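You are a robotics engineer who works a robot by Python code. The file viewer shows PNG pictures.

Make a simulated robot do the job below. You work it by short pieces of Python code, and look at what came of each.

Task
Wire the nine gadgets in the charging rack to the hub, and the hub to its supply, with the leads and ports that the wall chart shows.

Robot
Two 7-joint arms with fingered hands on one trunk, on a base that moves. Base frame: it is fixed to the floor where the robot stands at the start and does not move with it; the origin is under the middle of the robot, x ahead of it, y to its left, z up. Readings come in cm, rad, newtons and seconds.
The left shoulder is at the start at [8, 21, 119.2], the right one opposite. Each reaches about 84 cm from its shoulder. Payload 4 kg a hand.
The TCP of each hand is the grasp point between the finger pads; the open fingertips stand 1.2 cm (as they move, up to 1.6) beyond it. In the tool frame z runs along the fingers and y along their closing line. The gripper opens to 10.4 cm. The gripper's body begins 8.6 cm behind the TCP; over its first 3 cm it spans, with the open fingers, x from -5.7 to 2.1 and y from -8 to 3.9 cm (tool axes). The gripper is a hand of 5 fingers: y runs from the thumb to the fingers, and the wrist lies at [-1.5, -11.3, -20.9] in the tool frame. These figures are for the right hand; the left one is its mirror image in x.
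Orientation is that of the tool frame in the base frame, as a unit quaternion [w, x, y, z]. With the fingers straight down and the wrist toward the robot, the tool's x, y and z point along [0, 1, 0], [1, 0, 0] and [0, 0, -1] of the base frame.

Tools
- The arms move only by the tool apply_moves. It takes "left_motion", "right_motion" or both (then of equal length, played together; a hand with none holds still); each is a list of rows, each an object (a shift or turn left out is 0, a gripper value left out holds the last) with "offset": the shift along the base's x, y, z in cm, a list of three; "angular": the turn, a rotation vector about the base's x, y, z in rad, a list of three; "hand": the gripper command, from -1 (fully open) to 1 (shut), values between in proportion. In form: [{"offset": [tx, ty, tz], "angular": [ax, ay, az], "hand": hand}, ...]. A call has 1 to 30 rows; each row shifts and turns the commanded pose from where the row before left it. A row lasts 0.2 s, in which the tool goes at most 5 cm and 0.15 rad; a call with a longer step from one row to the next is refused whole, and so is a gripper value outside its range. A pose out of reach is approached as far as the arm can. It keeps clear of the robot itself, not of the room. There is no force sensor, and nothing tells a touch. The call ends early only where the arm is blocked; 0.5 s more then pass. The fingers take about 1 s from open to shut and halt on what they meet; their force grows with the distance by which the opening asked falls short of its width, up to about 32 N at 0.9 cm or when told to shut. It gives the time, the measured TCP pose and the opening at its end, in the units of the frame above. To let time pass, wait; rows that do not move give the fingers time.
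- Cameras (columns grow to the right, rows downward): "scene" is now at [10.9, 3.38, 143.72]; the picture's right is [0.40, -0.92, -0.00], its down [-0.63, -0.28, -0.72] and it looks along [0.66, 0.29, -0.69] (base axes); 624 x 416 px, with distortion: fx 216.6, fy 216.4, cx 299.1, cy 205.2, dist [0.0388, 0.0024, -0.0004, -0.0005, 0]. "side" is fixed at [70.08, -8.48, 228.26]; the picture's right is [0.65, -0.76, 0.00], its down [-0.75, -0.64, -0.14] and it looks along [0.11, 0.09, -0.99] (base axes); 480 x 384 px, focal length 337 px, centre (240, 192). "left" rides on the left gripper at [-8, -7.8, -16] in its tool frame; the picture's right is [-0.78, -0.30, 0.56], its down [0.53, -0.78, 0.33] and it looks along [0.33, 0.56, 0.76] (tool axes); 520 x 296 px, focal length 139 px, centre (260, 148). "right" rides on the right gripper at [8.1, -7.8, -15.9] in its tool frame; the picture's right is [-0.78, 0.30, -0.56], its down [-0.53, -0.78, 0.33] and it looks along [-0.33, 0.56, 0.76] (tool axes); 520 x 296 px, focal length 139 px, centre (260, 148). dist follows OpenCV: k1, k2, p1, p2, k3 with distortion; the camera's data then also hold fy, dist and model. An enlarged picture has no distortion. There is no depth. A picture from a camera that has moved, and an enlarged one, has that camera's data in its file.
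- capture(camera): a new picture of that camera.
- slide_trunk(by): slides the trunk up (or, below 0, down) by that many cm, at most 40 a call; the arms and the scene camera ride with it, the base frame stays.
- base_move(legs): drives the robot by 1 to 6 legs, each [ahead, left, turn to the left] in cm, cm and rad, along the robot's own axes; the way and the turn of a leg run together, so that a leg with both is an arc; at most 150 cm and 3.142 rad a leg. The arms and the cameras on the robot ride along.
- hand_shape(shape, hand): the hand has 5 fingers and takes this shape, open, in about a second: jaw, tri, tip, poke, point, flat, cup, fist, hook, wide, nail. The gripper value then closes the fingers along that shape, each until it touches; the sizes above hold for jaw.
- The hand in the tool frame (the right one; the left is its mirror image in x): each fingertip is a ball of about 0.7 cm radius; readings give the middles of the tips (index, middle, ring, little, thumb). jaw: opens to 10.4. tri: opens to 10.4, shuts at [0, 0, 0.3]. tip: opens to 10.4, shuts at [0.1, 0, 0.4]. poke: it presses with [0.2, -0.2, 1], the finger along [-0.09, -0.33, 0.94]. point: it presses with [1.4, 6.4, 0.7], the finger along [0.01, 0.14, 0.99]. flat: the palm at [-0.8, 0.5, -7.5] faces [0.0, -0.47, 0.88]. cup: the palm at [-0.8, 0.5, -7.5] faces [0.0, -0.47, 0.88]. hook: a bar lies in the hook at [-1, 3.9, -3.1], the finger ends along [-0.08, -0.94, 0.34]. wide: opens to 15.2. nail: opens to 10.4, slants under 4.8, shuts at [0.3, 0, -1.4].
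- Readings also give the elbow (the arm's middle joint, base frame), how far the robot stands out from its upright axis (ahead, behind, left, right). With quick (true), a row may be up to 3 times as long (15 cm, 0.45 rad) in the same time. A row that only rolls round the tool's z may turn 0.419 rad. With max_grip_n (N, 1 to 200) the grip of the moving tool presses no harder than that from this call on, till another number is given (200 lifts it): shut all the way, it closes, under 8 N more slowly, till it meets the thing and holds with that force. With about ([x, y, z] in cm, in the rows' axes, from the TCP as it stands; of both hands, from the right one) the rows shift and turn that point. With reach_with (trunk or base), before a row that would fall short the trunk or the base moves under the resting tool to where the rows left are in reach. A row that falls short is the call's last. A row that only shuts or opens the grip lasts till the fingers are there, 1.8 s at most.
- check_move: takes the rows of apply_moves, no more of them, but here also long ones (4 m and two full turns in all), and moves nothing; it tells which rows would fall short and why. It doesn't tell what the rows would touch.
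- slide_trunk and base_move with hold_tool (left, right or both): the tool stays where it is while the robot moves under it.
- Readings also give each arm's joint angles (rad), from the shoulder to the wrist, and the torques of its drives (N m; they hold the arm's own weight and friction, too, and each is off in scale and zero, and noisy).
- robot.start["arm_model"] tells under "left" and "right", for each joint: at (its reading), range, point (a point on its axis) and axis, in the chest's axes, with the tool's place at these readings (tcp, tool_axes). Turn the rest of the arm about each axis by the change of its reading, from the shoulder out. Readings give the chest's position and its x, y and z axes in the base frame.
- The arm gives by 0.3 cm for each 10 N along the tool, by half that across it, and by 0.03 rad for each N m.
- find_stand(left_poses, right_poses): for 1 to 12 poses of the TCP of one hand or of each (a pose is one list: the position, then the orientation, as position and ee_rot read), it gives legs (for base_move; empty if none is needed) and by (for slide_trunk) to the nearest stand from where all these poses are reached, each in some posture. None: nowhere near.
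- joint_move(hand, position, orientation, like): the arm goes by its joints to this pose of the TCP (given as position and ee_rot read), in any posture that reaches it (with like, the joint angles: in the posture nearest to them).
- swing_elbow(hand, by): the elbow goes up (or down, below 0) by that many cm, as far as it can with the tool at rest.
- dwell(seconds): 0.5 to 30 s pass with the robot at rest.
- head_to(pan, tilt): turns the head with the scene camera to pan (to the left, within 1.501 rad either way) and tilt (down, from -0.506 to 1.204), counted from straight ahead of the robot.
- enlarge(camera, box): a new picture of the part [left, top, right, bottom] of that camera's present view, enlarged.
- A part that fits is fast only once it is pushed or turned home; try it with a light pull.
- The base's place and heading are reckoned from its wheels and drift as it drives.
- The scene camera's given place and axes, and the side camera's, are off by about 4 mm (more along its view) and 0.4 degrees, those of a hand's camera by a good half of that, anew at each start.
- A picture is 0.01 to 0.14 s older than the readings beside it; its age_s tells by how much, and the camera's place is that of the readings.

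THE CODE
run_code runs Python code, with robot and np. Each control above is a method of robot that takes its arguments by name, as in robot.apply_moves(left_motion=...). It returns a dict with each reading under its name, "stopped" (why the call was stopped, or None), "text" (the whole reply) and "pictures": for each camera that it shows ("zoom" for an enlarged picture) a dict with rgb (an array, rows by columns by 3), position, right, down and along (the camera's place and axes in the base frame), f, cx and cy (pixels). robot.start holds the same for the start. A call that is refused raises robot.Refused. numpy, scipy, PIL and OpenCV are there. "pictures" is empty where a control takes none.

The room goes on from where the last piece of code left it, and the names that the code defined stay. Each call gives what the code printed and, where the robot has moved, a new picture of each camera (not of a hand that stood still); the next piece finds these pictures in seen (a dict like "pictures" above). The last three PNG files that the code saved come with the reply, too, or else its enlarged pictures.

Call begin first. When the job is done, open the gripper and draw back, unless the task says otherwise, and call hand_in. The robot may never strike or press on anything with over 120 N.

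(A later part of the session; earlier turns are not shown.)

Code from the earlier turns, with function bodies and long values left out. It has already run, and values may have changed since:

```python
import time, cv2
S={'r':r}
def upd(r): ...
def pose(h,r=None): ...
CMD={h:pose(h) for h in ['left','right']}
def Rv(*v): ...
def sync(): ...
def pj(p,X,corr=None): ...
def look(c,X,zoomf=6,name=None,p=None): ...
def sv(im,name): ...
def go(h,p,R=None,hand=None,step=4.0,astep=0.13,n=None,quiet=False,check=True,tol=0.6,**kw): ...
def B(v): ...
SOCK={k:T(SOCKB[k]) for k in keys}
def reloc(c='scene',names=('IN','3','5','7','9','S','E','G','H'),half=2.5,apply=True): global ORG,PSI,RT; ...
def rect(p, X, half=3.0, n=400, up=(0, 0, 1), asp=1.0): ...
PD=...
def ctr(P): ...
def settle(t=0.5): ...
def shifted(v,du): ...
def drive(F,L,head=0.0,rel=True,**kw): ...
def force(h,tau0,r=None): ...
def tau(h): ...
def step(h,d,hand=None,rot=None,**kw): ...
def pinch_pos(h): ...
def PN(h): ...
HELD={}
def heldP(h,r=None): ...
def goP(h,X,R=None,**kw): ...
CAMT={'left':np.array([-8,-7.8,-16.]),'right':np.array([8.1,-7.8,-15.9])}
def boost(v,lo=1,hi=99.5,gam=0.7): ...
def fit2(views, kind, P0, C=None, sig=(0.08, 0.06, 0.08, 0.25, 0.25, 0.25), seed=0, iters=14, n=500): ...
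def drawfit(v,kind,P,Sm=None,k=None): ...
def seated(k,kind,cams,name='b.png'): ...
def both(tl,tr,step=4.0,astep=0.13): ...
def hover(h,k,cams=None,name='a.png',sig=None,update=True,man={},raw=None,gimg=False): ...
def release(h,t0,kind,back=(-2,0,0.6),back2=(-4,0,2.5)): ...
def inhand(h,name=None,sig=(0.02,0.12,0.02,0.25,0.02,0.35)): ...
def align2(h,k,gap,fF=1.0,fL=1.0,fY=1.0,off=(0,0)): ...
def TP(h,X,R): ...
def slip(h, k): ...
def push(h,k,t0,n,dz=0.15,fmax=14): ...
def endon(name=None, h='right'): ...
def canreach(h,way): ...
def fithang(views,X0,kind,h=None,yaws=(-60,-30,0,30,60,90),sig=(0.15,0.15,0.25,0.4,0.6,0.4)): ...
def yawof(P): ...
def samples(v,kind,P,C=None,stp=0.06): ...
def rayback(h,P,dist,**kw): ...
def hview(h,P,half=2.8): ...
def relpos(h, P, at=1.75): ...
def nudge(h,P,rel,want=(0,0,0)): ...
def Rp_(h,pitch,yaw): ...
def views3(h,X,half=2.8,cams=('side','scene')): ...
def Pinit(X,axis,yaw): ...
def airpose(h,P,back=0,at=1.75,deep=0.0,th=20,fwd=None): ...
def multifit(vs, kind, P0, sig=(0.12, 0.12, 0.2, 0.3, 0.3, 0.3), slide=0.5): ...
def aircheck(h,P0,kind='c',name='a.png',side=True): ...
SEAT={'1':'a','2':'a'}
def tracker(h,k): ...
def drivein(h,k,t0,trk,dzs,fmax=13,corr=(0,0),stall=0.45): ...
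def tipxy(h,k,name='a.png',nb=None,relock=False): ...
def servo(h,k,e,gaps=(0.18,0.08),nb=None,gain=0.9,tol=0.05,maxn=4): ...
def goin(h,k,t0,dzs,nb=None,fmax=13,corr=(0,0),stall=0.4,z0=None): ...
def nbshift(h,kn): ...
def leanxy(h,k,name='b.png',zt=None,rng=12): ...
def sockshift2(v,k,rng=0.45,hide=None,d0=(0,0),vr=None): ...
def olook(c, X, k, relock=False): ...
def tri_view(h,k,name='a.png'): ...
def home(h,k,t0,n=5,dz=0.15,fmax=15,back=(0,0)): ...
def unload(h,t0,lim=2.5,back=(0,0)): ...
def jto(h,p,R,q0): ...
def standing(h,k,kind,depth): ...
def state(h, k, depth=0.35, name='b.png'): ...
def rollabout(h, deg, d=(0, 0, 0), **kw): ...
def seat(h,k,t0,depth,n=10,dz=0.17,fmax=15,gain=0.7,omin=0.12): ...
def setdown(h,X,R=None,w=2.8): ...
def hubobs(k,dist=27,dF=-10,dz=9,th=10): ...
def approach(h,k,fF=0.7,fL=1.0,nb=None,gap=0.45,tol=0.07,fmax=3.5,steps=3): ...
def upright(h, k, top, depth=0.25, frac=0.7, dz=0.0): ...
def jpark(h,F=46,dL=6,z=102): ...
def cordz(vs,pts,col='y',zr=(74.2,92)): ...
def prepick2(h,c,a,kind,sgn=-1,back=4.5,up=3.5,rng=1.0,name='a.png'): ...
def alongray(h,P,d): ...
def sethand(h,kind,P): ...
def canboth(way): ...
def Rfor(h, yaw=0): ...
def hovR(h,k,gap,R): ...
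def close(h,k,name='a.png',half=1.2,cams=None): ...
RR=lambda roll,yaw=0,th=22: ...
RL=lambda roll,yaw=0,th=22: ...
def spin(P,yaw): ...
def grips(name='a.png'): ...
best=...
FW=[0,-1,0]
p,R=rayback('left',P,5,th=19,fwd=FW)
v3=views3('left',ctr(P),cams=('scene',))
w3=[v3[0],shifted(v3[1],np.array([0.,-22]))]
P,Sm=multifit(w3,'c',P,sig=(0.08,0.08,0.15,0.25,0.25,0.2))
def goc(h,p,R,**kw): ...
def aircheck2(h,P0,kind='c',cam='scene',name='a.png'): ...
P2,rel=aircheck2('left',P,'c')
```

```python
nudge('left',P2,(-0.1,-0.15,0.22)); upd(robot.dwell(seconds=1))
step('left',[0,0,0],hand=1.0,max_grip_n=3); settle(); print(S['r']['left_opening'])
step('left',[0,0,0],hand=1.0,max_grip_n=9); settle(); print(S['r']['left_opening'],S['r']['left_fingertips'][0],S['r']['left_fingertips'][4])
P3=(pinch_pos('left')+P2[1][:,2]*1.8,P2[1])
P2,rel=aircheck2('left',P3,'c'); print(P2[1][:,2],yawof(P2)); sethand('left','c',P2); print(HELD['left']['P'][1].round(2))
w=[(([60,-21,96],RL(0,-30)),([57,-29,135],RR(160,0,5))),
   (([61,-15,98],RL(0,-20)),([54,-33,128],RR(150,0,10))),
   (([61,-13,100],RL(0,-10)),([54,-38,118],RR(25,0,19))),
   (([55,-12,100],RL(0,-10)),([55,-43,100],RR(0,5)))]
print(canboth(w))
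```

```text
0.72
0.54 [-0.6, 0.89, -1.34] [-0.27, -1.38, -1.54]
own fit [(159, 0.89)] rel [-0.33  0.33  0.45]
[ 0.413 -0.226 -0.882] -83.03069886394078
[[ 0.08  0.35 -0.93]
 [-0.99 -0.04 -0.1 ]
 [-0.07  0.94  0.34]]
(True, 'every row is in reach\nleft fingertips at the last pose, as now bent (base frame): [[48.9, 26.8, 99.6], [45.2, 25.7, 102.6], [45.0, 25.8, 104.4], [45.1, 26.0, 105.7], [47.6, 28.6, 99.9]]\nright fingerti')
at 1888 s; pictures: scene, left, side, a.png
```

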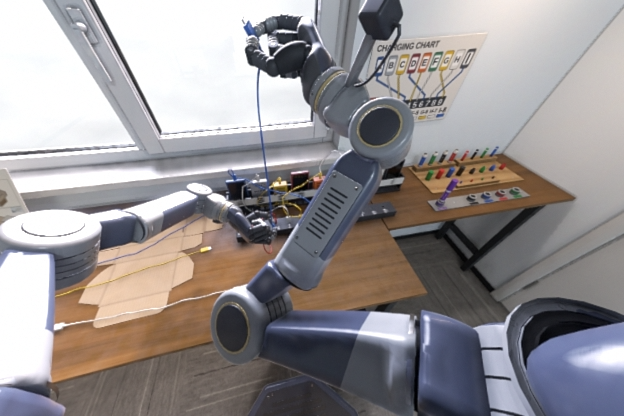

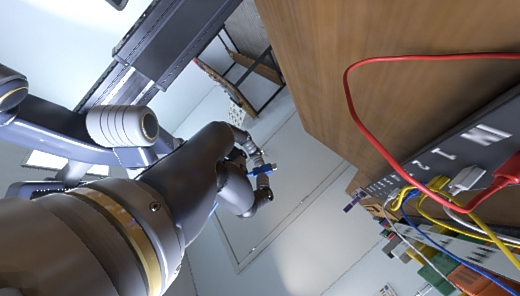

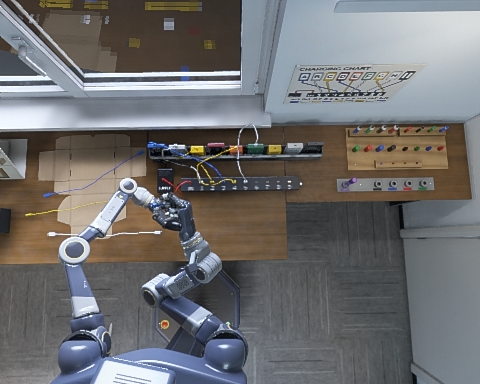

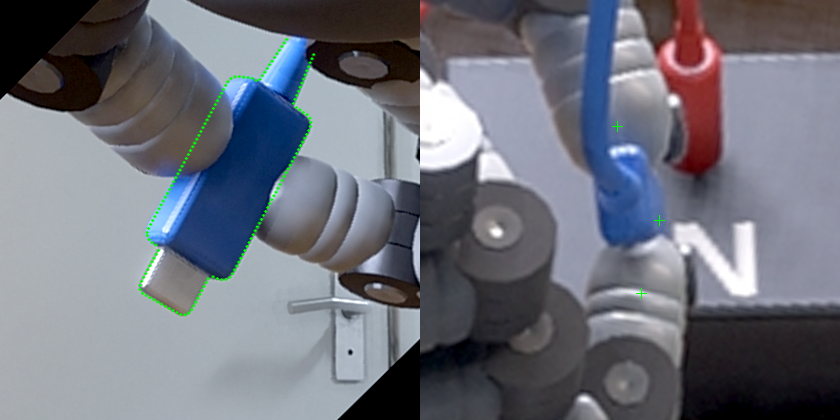

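```python
for (Xl,Rl),(Xr,Rr) in w: both(TP('left',Xl,Rl),TP('right',Xr,Rr))
drive(10.5,-41,rel=False)
reloc(names=('6','7','8','9','G','H','I','D'))
grips()
```

```text
left p [ 61.288 -21.228  95.7  ] err [0.052 0.485 0.039] rot err deg [-0.115  0.18   0.035] open 0.54 q [ 0.848  1.55  -2.084  1.623  0.37   0.422 -0.346]
right p [ 58.234 -28.897 135.12 ] err [-0.23   0.135  0.207] rot err deg [ 0.218  0.183 -0.092] open 0.49 q [-1.367  1.11   0.632  1.676 -2.087 -0.885  1.984]
left p [ 62.605 -15.179  97.77 ] err [0.264 0.309 0.109] rot err deg [ 0.205  0.326 -0.295] open 0.49 q [ 1.007  1.593 -2.051  1.698  0.396  0.349 -0.328]
right p [ 55.383 -32.945 128.04 ] err [-0.083  0.038  0.01 ] rot err deg [-0.053 -0.148 -0.12 ] open 0.49 q [-1.433  0.684  0.752  1.972 -1.988 -0.73   2.046]
left p [ 62.551 -12.747  99.64 ] err [ 0.146  0.501 -0.021] rot err deg [-0.304  0.284 -0.173] open 0.57 q [ 1.115  1.56  -1.957  1.833  0.429  0.127 -0.339]
right p [ 55.322 -37.884 117.93 ] err [-0.12   0.004  0.169] rot err deg [-0.066  0.181 -0.077] open 0.46 q [ 0.243  0.504 -0.061  2.274  0.953 -1.309 -1.304]
left p [ 56.554 -12.044  99.69 ] err [0.149 0.203 0.029] rot err deg [-0.304  0.284 -0.173] open 0.57 q [ 1.306  1.538 -1.986  2.035  0.377  0.089 -0.386]
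right p [ 55.961 -42.782  99.9  ] err [-0.46   0.093  0.239] rot err deg [0.321 0.15  0.196] open 0.46 q [ 0.396  0.15  -0.07   2.077  1.054 -1.408 -2.126]
base (array([ 10.512, -40.514]), np.float64(-0.004503873781887879))
reloc n 3 deg 0.034 shift [0.026 0.02 ] res 0.024
inhand [(101, 0.96)] [ 0.065 -0.056  0.177]
left axis [-0.95 -0.01  0.31] rel [-0.15  0.14  0.39] open 0.57
inhand [(116, 0.99)] [-0.135  0.014 -0.233]
right axis [ 0.91 -0.1   0.39] rel [0.02 0.28 0.31] open 0.46
at 1900 s; pictures: scene, right, left, side, a.png
```

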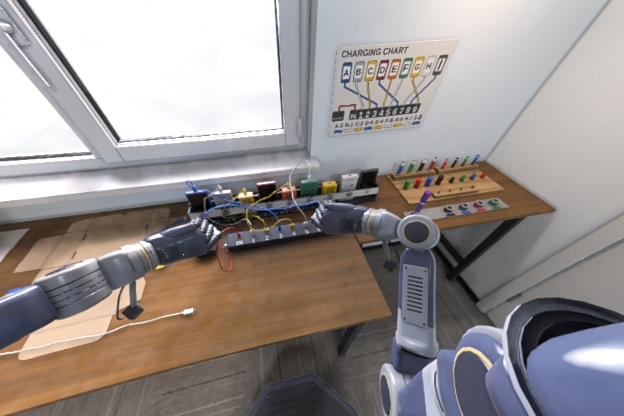

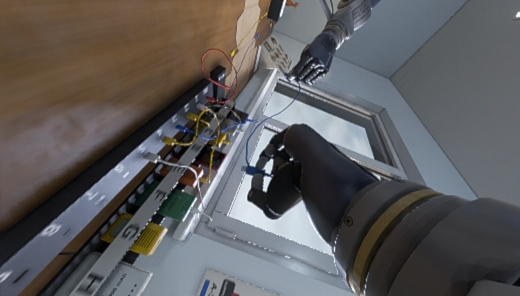

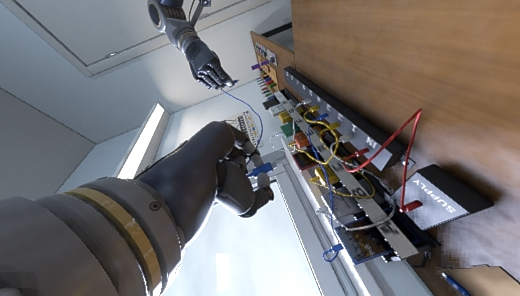

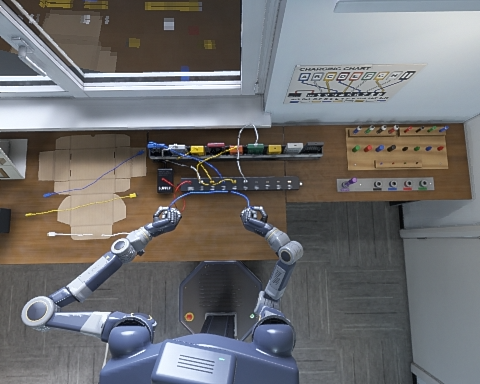

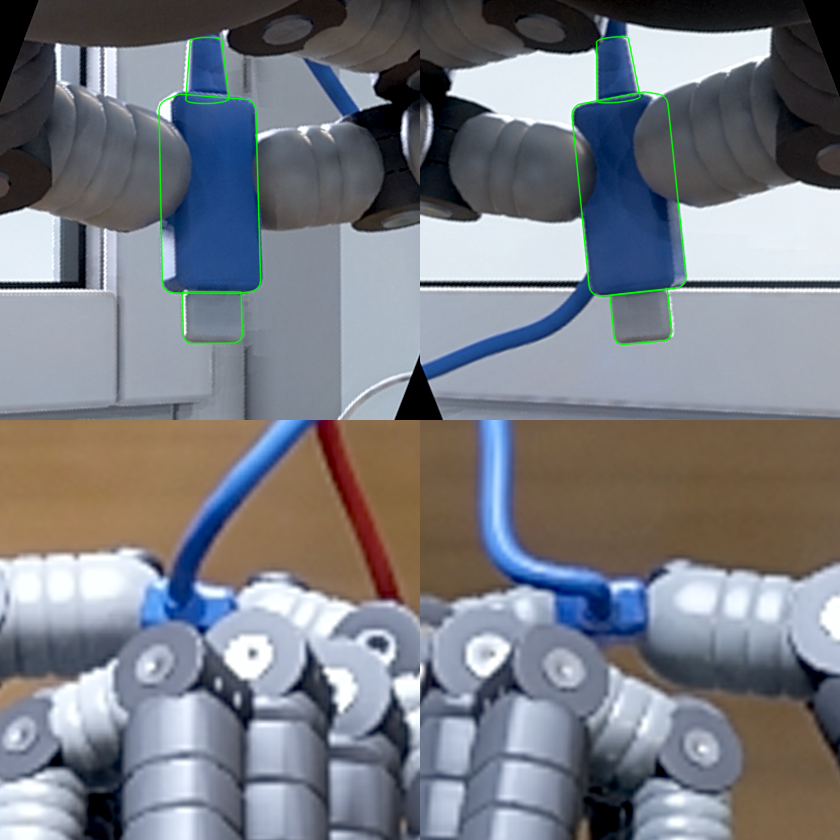

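```python
r=upd(robot.swing_elbow(hand='left',by=-25)); settle(); sync(); print(S['r']['left_joint angles'],S['r']['left_opening'])
Rr=Rfor('right'); print(Rr.round(2))
tl=hubobs('6',dist=31,dz=11,dF=-12,th=12); Xl=tl[0]+tl[1]@PN('left'); print(Xl)
way=[((Xl+[-2,8,8],tl[1]),([71,-62,97],Rr)),((Xl+[0,2,3],tl[1]),([73.3,-60,86],Rr)),((Xl,tl[1]),([73,-60,81],Rr)),((Xl,tl[1]),([73,-60,78.6],Rr))]
ok=canboth(way); print(ok)
if ok[0]:
    for (a,b),(c,d) in way[:2]: both(TP('left',a,b),TP('right',c,d))
    X=np.array([75,-55,85.]); sv(np.hstack([boost(rect(look(c,X,z),X,14,500))['rgb'] for c,z in (('left',1.5),('scene',4),('side',6))]),'a.png')
```

```text
[1.468, 0.88, -1.613, 2.035, -1.644, 0.665, 1.229] 0.57
[[-0.4  -0.12  0.91]
 [ 0.05  0.99  0.15]
 [-0.91  0.1  -0.39]]
[ 72.067 -42.777  92.842]
(True, 'every row is in reach\nleft fingertips at the last pose, as now bent (base frame): [[82.5, 16.0, 92.6], [78.2, 15.6, 94.7], [77.8, 15.7, 96.5], [77.5, 15.7, 97.8], [81.7, 17.9, 92.6]]\nright fingertips ')
left p [ 71.628 -35.148 100.57 ] err [ 0.234  0.248 -0.186] rot err deg [-0.088 -0.124  0.224] open 0.57 q [ 0.833  0.873 -1.251  1.497 -1.243  0.707  0.642]
right p [ 72.676 -61.893  96.36 ] err [ 0.272 -0.097 -0.269] rot err deg [-0.098 -0.033 -0.351] open 0.46 q [ 0.4    0.494 -0.044  1.463  1.201 -1.321 -2.321]
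left p [ 73.577 -41.248  95.78 ] err [0.183 0.148 0.024] rot err deg [-0.088 -0.124  0.224] open 0.57 q [ 0.62   0.81  -1.229  1.332 -1.23   0.59   0.513]
right p [ 74.778 -59.862  85.31 ] err [ 0.074 -0.066 -0.319] rot err deg [-0.098 -0.033 -0.351] open 0.46 q [ 0.328  0.435 -0.037  1.162  1.295 -1.143 -2.658]
at 1907 s; pictures: scene, right, left, side, a.png
```

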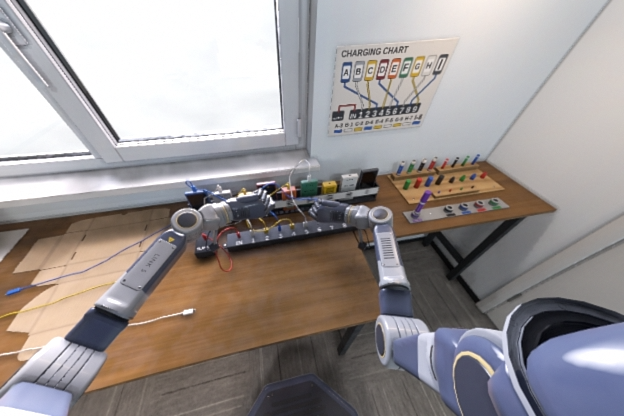

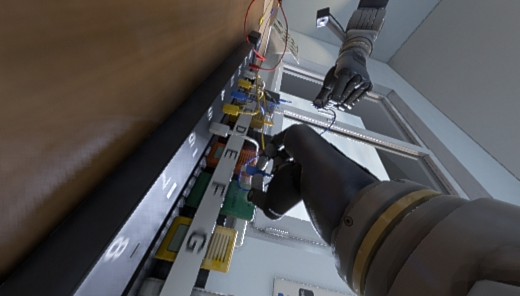

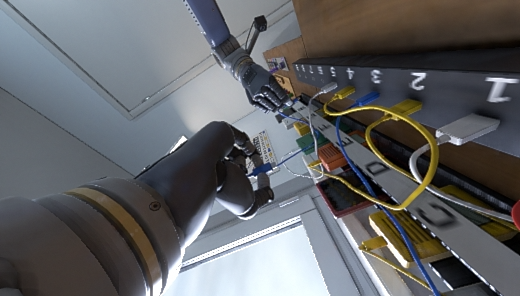

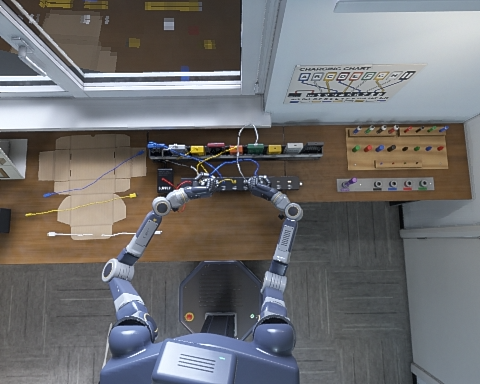

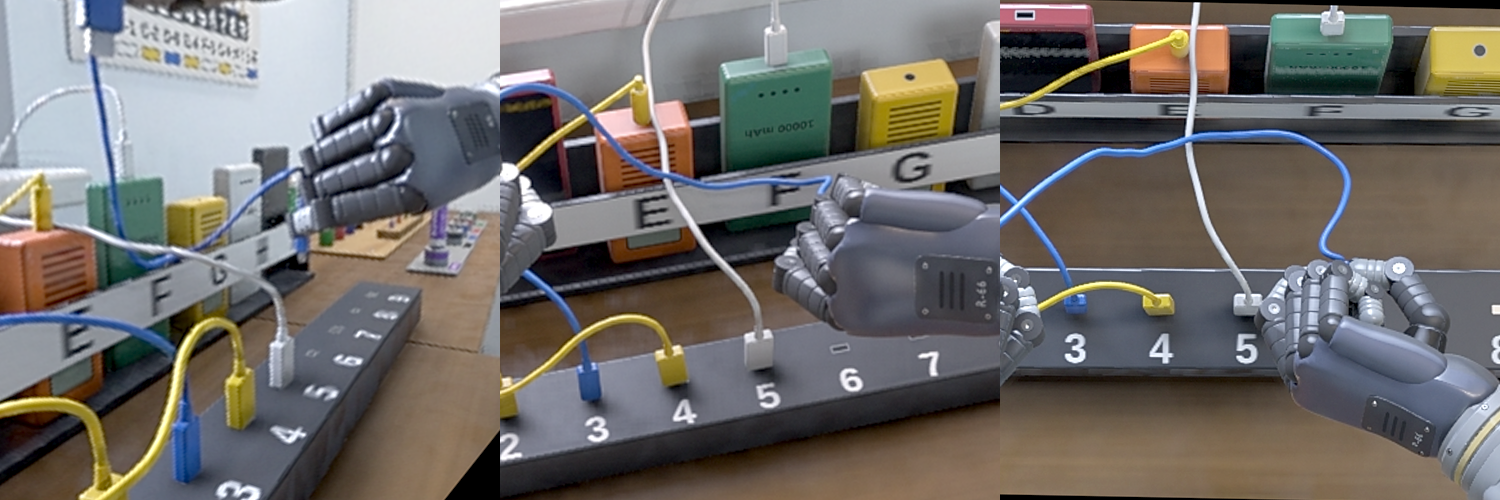

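```python
r=upd(robot.slide_trunk(by=-8,hold_tool='both')); settle(); sync(); print(r['stopped'],S['r']['right_joint angles'],S['r']['left_joint angles'])
step('right',[0,0,0],hand=1.0,max_grip_n=15); settle()
inhand('right','b.png',sig=(0.1,0.12,0.1,0.25,0.1,0.35)); print(HELD['right']['P'][1][:,2].round(2),S['r']['right_opening'])
Rr=Rfor('right')
both(tl,hovR('right','6',1.2,Rr)); settle()
p,R=pose('right'); print('cam',p+R@CAMT['right'])
P=hover('right','6',raw='c.png',sig=(0.08,0.08,0.05,0.3,0.3,0.3))
```

```text
None [0.342, 0.496, -0.058, 1.351, 1.208, -1.218, -2.402] [0.637, 1.004, -1.248, 1.449, -1.304, 0.565, 0.82]
inhand [(101, 1.0)] [-0.219 -0.017  0.   ]
[ 0.93 -0.12  0.34] 0.38
left p [ 73.37  -43.518  92.93 ] err [-0.024 -0.122  0.174] rot err deg [-0.18  -0.169 -0.265] open 0.56 q [ 0.585  0.942 -1.262  1.41  -1.309  0.524  0.754]
right p [ 74.024 -59.96   80.51 ] err [-0.013 -0.217 -0.161] rot err deg [0.072 0.161 0.046] open 0.38 q [ 0.326  0.379 -0.028  1.306  1.293 -1.114 -2.594]
cam [ 56.843 -68.653  77.57 ]
  right ref score 0.57 shift cm [ 0.058 -0.062]
  left ref score 0.94 shift cm [ 0.042 -0.062]
  fit [(101, 0.98), (85, 0.82)] moved [-0.012  0.168  0.126] opening 0.38
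tip-sock [-0.029 -0.036  1.172]  lean of tip F 1.0 L 0.7 yaw 1.6
at 1912 s; pictures: scene, right, left, side, b.png, a.png, c.png
```

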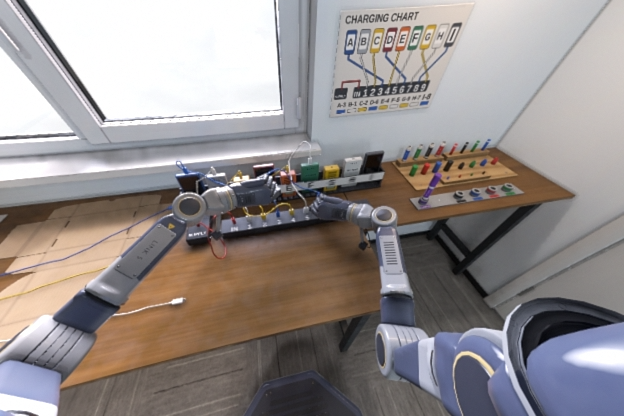

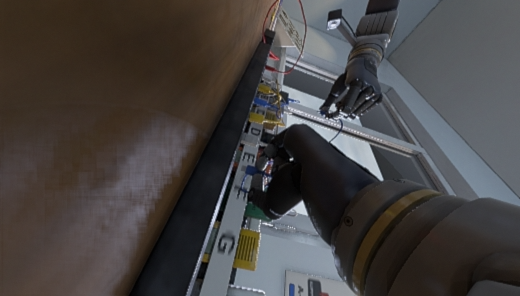

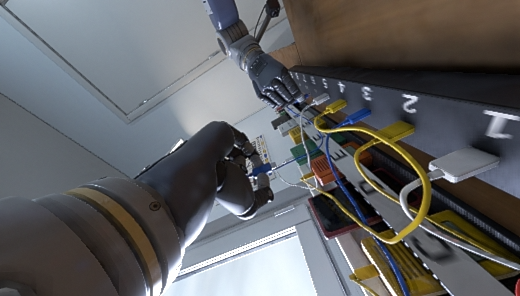

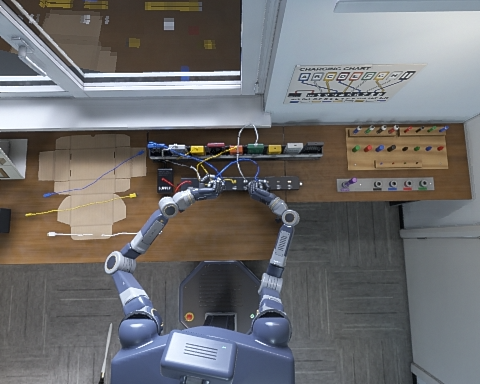

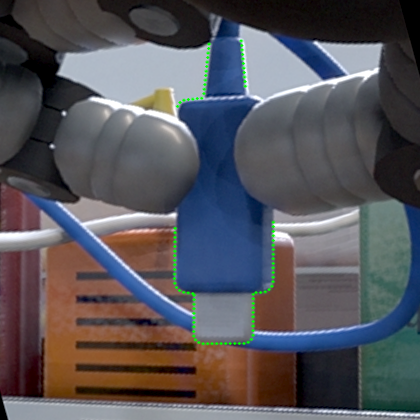

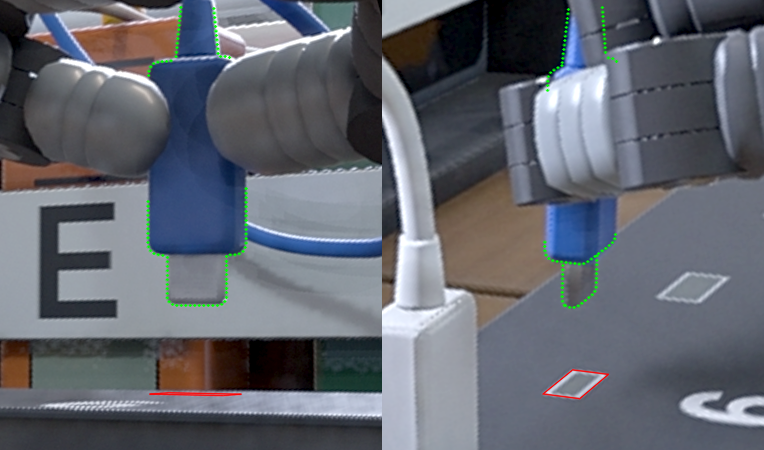

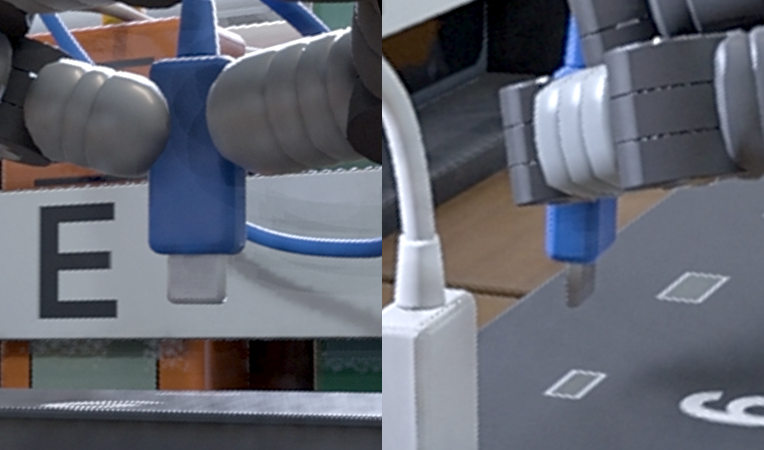

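```python
def tilt(h,dF,dL=0):
    # turn about the held tip: plug top forward by dF deg, top left by dL deg
    P=heldP(h); tip=P[0]+P[1][:,2]*PD[HELD[h]['kind']]['l']+CMD[h][0]-pose(h)[0]; p,R=CMD[h]; dR=Rv(-dL,dF,0)
    go(h,tip+dR@(p-tip),dR@R,quiet=True,check=False,tol=2.0,n=3); settle()
tilt('right',5,1)
p,R=pose('right'); print('cam',p+R@CAMT['right'])
align2('right','6',0.5,fF=0,fL=0.0)
e=tipxy('right','6',lockrng=0.25,nb='5')
e=servo('right','6',e,gaps=(0.22,0.15),maxn=4,tol=0.05,gain=0.7,nb='5')
close('right','6','b.png')
```

```text
cam [ 56.862 -68.653  79.192]
  observer lock 0.88 [0.033 0.099]
tip offset F 0.028 L 0.118 gap own 0.54 obs 0.48 match 1.0 0.87
tip offset F 0.027 L -0.038 gap own 0.34 obs 0.27 match 1.0 0.96
tip offset F -0.015 L -0.089 gap own 0.19 obs 0.11 match 1.0 1.0
tip offset F -0.001 L -0.024 gap own 0.12 obs 0.09 match 1.0 1.0
at 1916 s; pictures: scene, right, side, a.png, b.png
```

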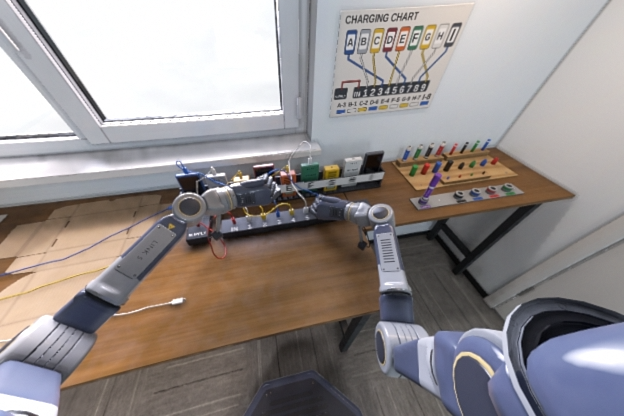

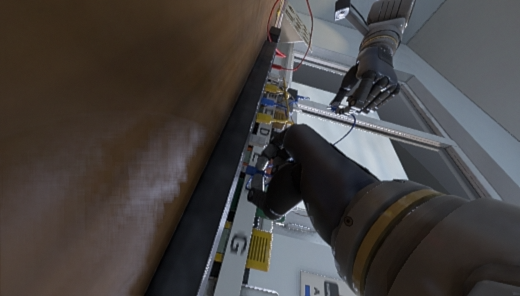

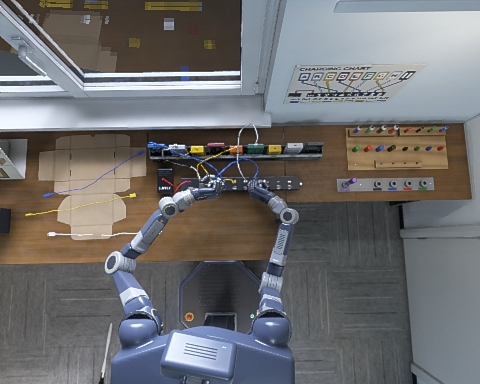

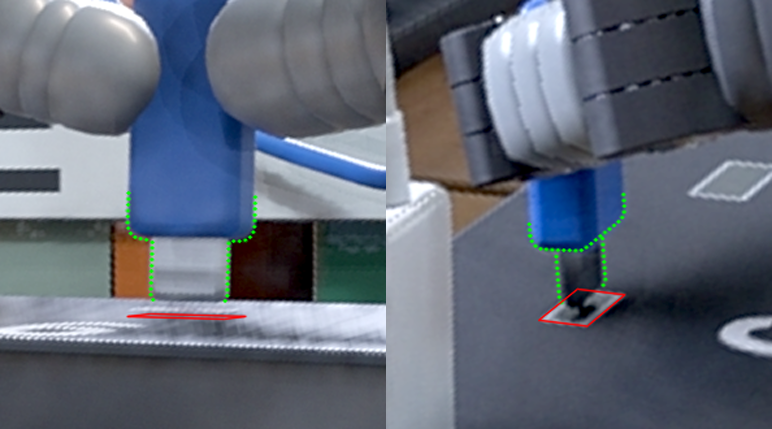

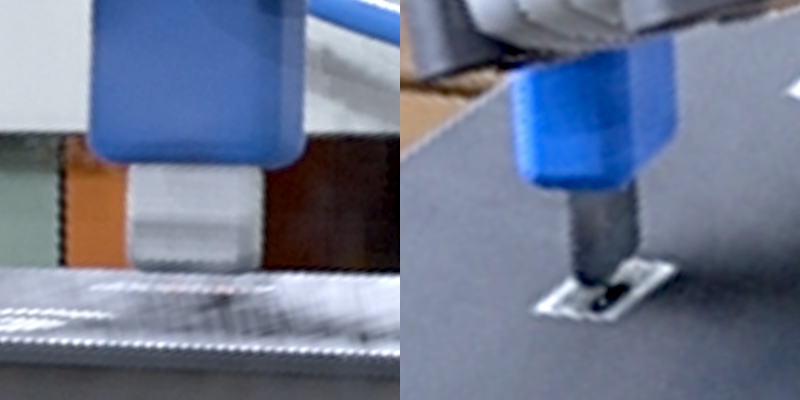

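```python
t0=tau('right'); ims=[]
def push(h,k,steps,fmax=8,half=1.3):
    ims=[]
    for d in steps:
        step(h,d); f=force(h,t0)
        try: st=state(h,k,S.get('dep',0.1),name=None); S['dep']=float(np.clip(st[1],0.05,0.6)); st=(st[0].round(1),round(float(st[1]),2))
        except Exception as ex: st=None
        print(f.round(1),S['r'][h+'_opening'],st,'pinch',(pinch_pos(h)-SOCK[k]).round(2)); ims.append(close(h,k,None,half=half))
        if f[2]>fmax or S['r'][h+'_opening']<0.15: break
    sv(cv2.resize(np.hstack([np.vstack([i[:,:400],i[:,400:]]) for i in ims]),None,fx=0.85,fy=0.85),'a.png')
S['dep']=0.1
push('right','6',[[0,0.025,-0.2],[0,0,-0.14],[-0.04,0,-0.14]],fmax=4)
```

```text
[-0.1  0.   1.5] 0.38 (array([4.9, 1.3]), -0.05) pinch [-0.18 -0.2   2.44]
[0.4 0.2 2.6] 0.39 (array([4.2, 1.5]), 0.08) pinch [-0.23 -0.2   2.2 ]
[-0.2  0.1  3.9] 0.39 (array([5. , 2.4]), 0.13) pinch [-0.27 -0.06  2.15]
at 1917 s; pictures: scene, side, a.png
```

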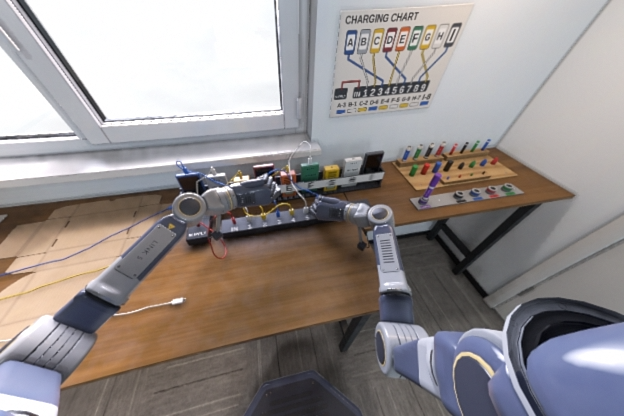

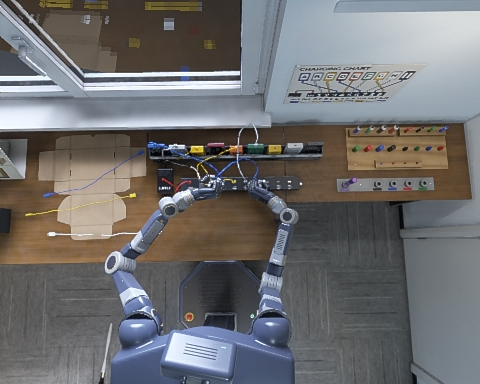

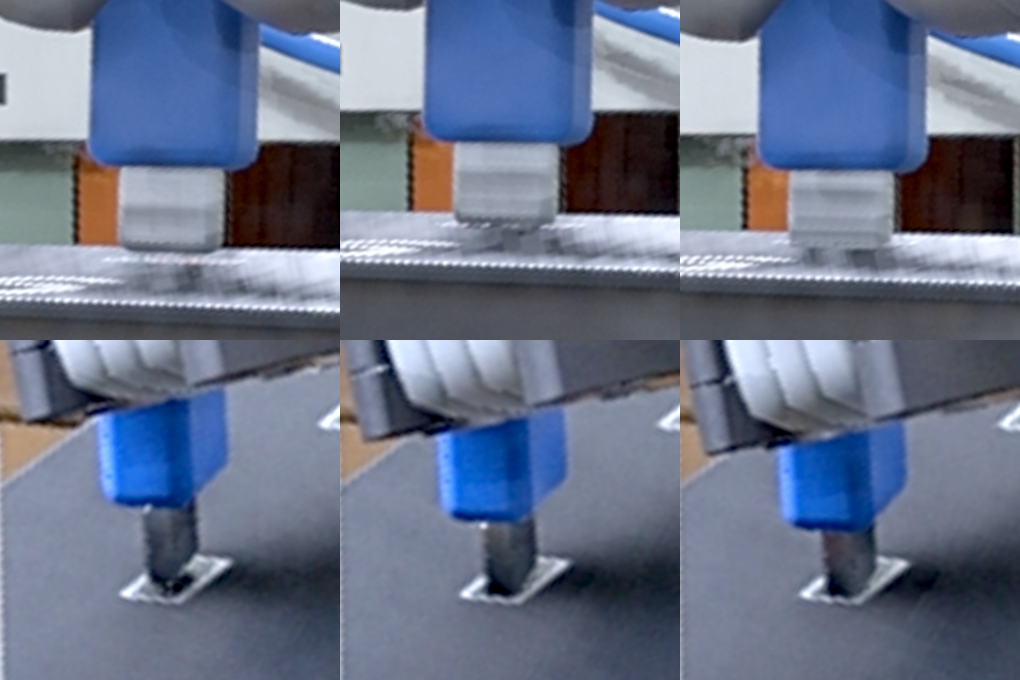

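```python
push('right','6',[[-0.1,-0.08,-0.05],[-0.06,-0.03,-0.12]],fmax=6.5)
```

```text
[1.5 0.9 3.8] 0.38 (array([2.9, 0.8]), 0.16) pinch [-0.21 -0.13  2.17]
[2.  1.2 4.5] 0.34 (array([1.1, 2.7]), 0.18) pinch [-0.36 -0.09  2.07]
at 1918 s; pictures: scene, side, a.png
```

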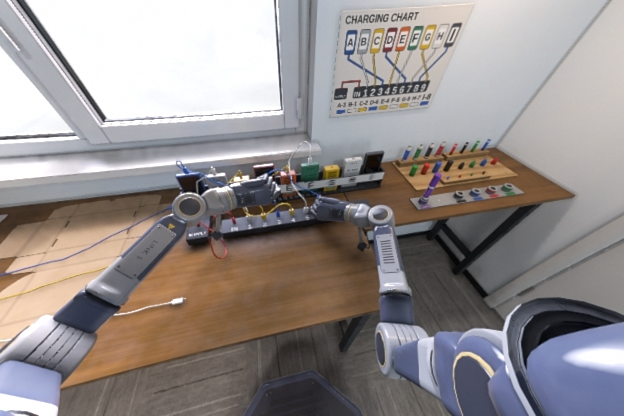

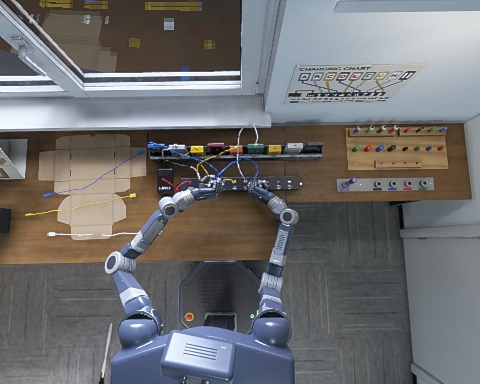

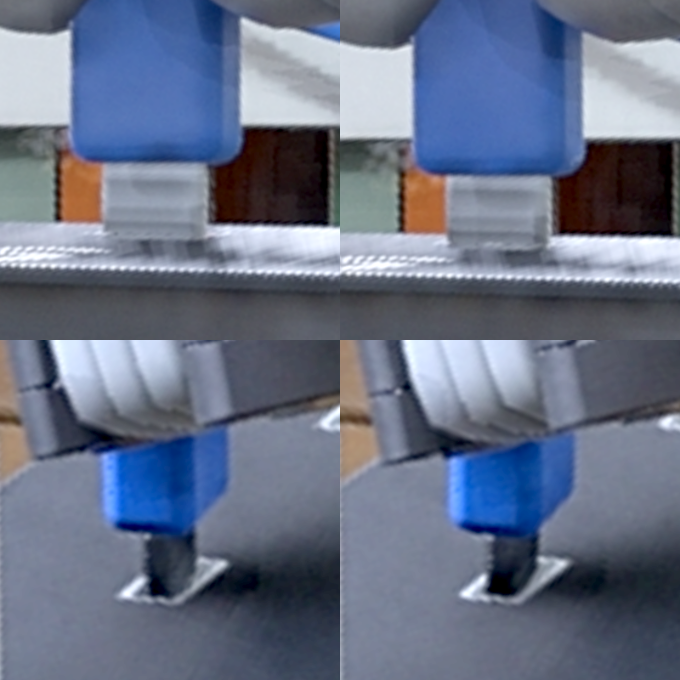

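```python
push('right','6',[[0.02,-0.1,-0.1],[0,-0.03,-0.16]],fmax=9)
```

```text
[2.  1.5 5.4] 0.34 (array([1.4, 0.7]), 0.2) pinch [-0.35 -0.09  2.05]
[1.9 2.1 7.4] 0.37 (array([2.3, 1.1]), 0.26) pinch [-0.29 -0.21  2.11]
at 1919 s; pictures: scene, side, a.png
```

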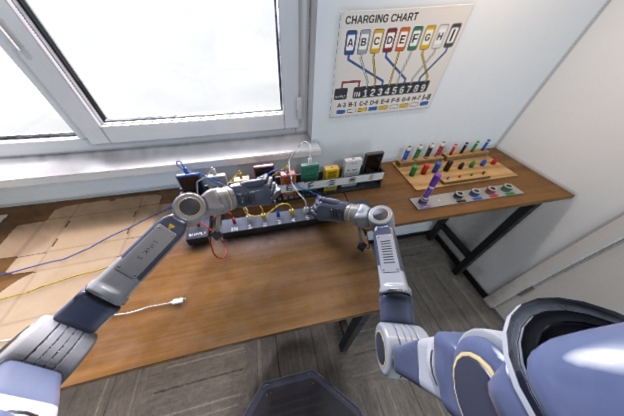

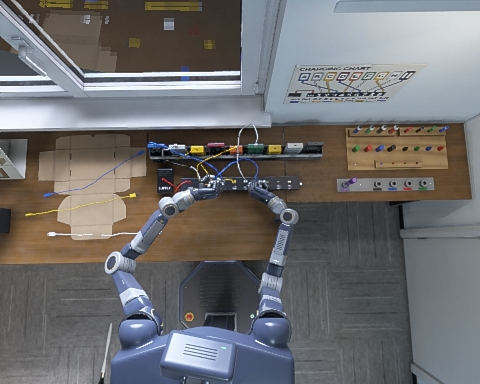

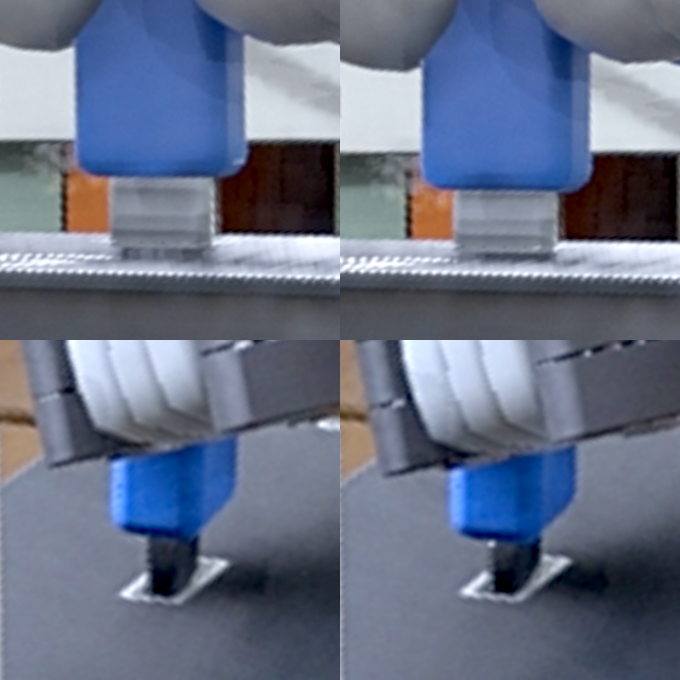

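```python
step('right',[0,0,0],hand=1.0,max_grip_n=19); settle()
push('right','6',[[-0.03,0,-0.16],[0,0.03,-0.16],[0,0.03,-0.16],[0,0,-0.16]],fmax=13.5,half=1.6)
p,R=pose('right'); print('cam',p+R@CAMT['right'])
```

```text
[0.7 1.8 8.9] 0.37 (array([1.5, 0.2]), 0.26) pinch [-0.28 -0.23  2.1 ]
[ 0.4  1.6 10.3] 0.37 (array([3.1, 0.4]), 0.28) pinch [-0.28 -0.26  2.06]
[-0.3  1.  12. ] 0.38 (array([3., 2.]), 0.34) pinch [-0.3  -0.29  1.99]
[ 0.7  0.6 13.3] 0.4 (array([0.5, 1.4]), 0.38) pinch [-0.21 -0.28  1.74]
cam [ 56.589 -68.228  77.11 ]
at 1921 s; pictures: scene, side, a.png
```

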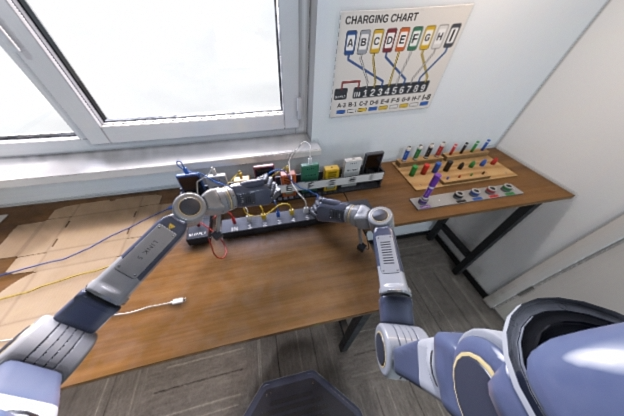

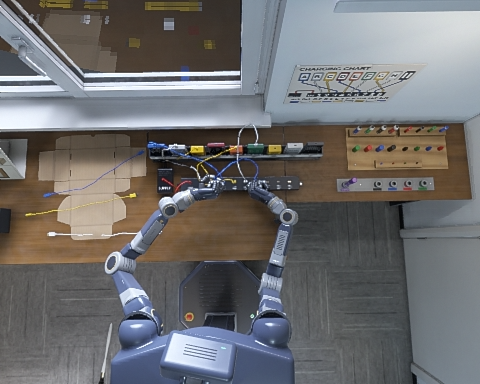

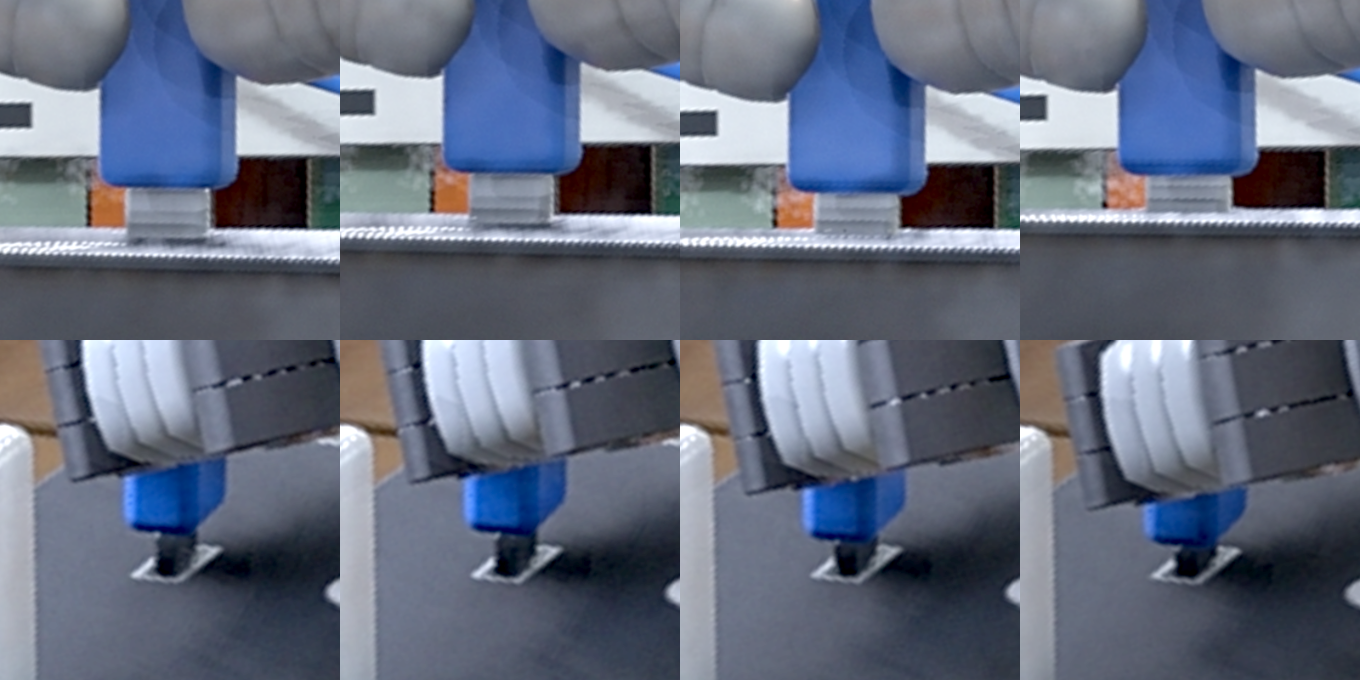

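```python
step('right',[0,0,0],hand=1.0,max_grip_n=22); settle()
push('right','6',[[0,0,-0.16],[0,0,-0.16],[0,0,-0.16]],fmax=16.5,half=1.6)
p,R=pose('right'); print('cam',p+R@CAMT['right'])
```

```text
[1.5 1.  9.8] 0.37 (array([4.2, 1.5]), 0.66) pinch [-0.38 -0.23  1.45]
[ 1.2  0.7 11.6] 0.37 (array([2.4, 0.6]), 0.6) pinch [-0.39 -0.24  1.44]
[-0.8  0.4 14.7] 0.37 (array([6.1, 2.4]), 0.6) pinch [-0.38 -0.24  1.41]
cam [ 56.443 -68.215  76.756]
at 1924 s; pictures: scene, right, side, a.png
```

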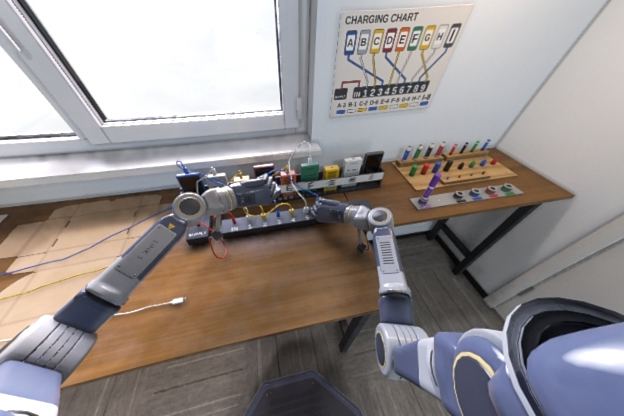

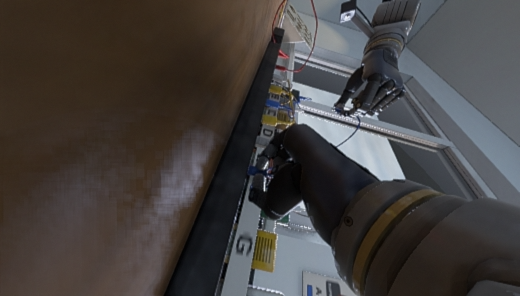

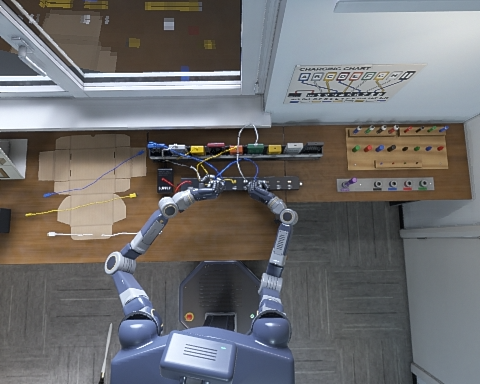

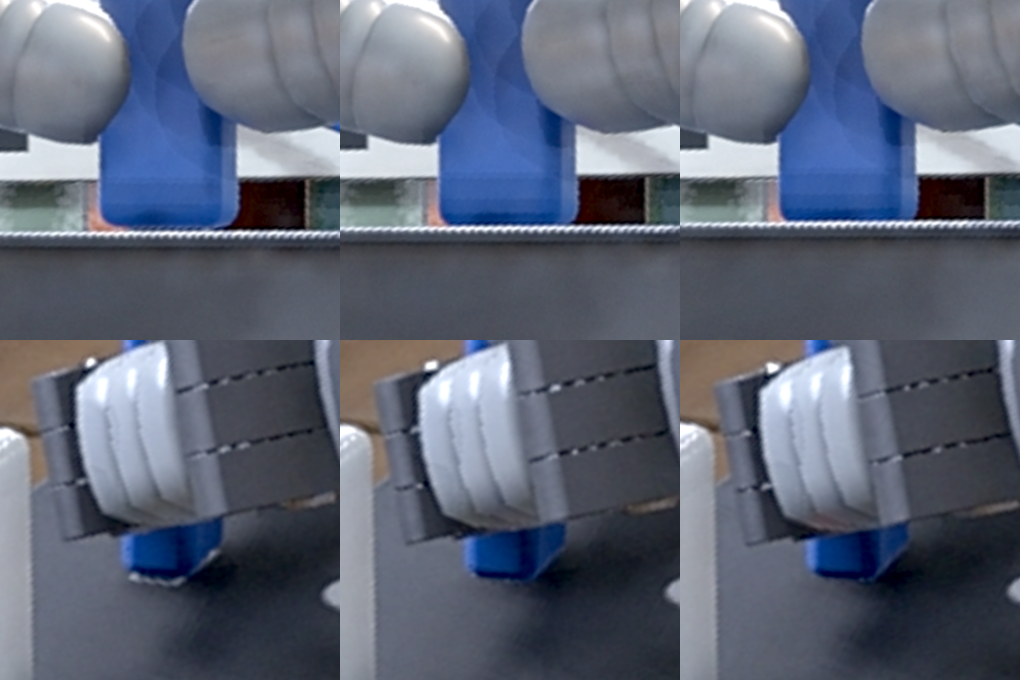

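```python
release('right',t0,'c'); SEAT['6']='c'; seated('6','c',['right','left'],'c.png')
step('right',[-3,-6,12],n=4)
Rl=Rfor('left')
goP('left',[74,-42.5,100],Rl,quiet=True,step=3); settle()
grips('b.png')
X=np.array([78,-50,88.]); sv(np.hstack([boost(rect(look(c,X,z),X,16,500))['rgb'] for c,z in (('right',1.5),('scene',3),('side',6))]),'a.png')
```

```text
inhand [(97, 1.0)] [ 0.025 -0.036 -0.149]
left axis [-0.96 -0.03  0.28] rel [-0.38  0.13  0.43] open 0.56
at 1932 s; pictures: scene, right, left, side, c.png, b.png, a.png
```

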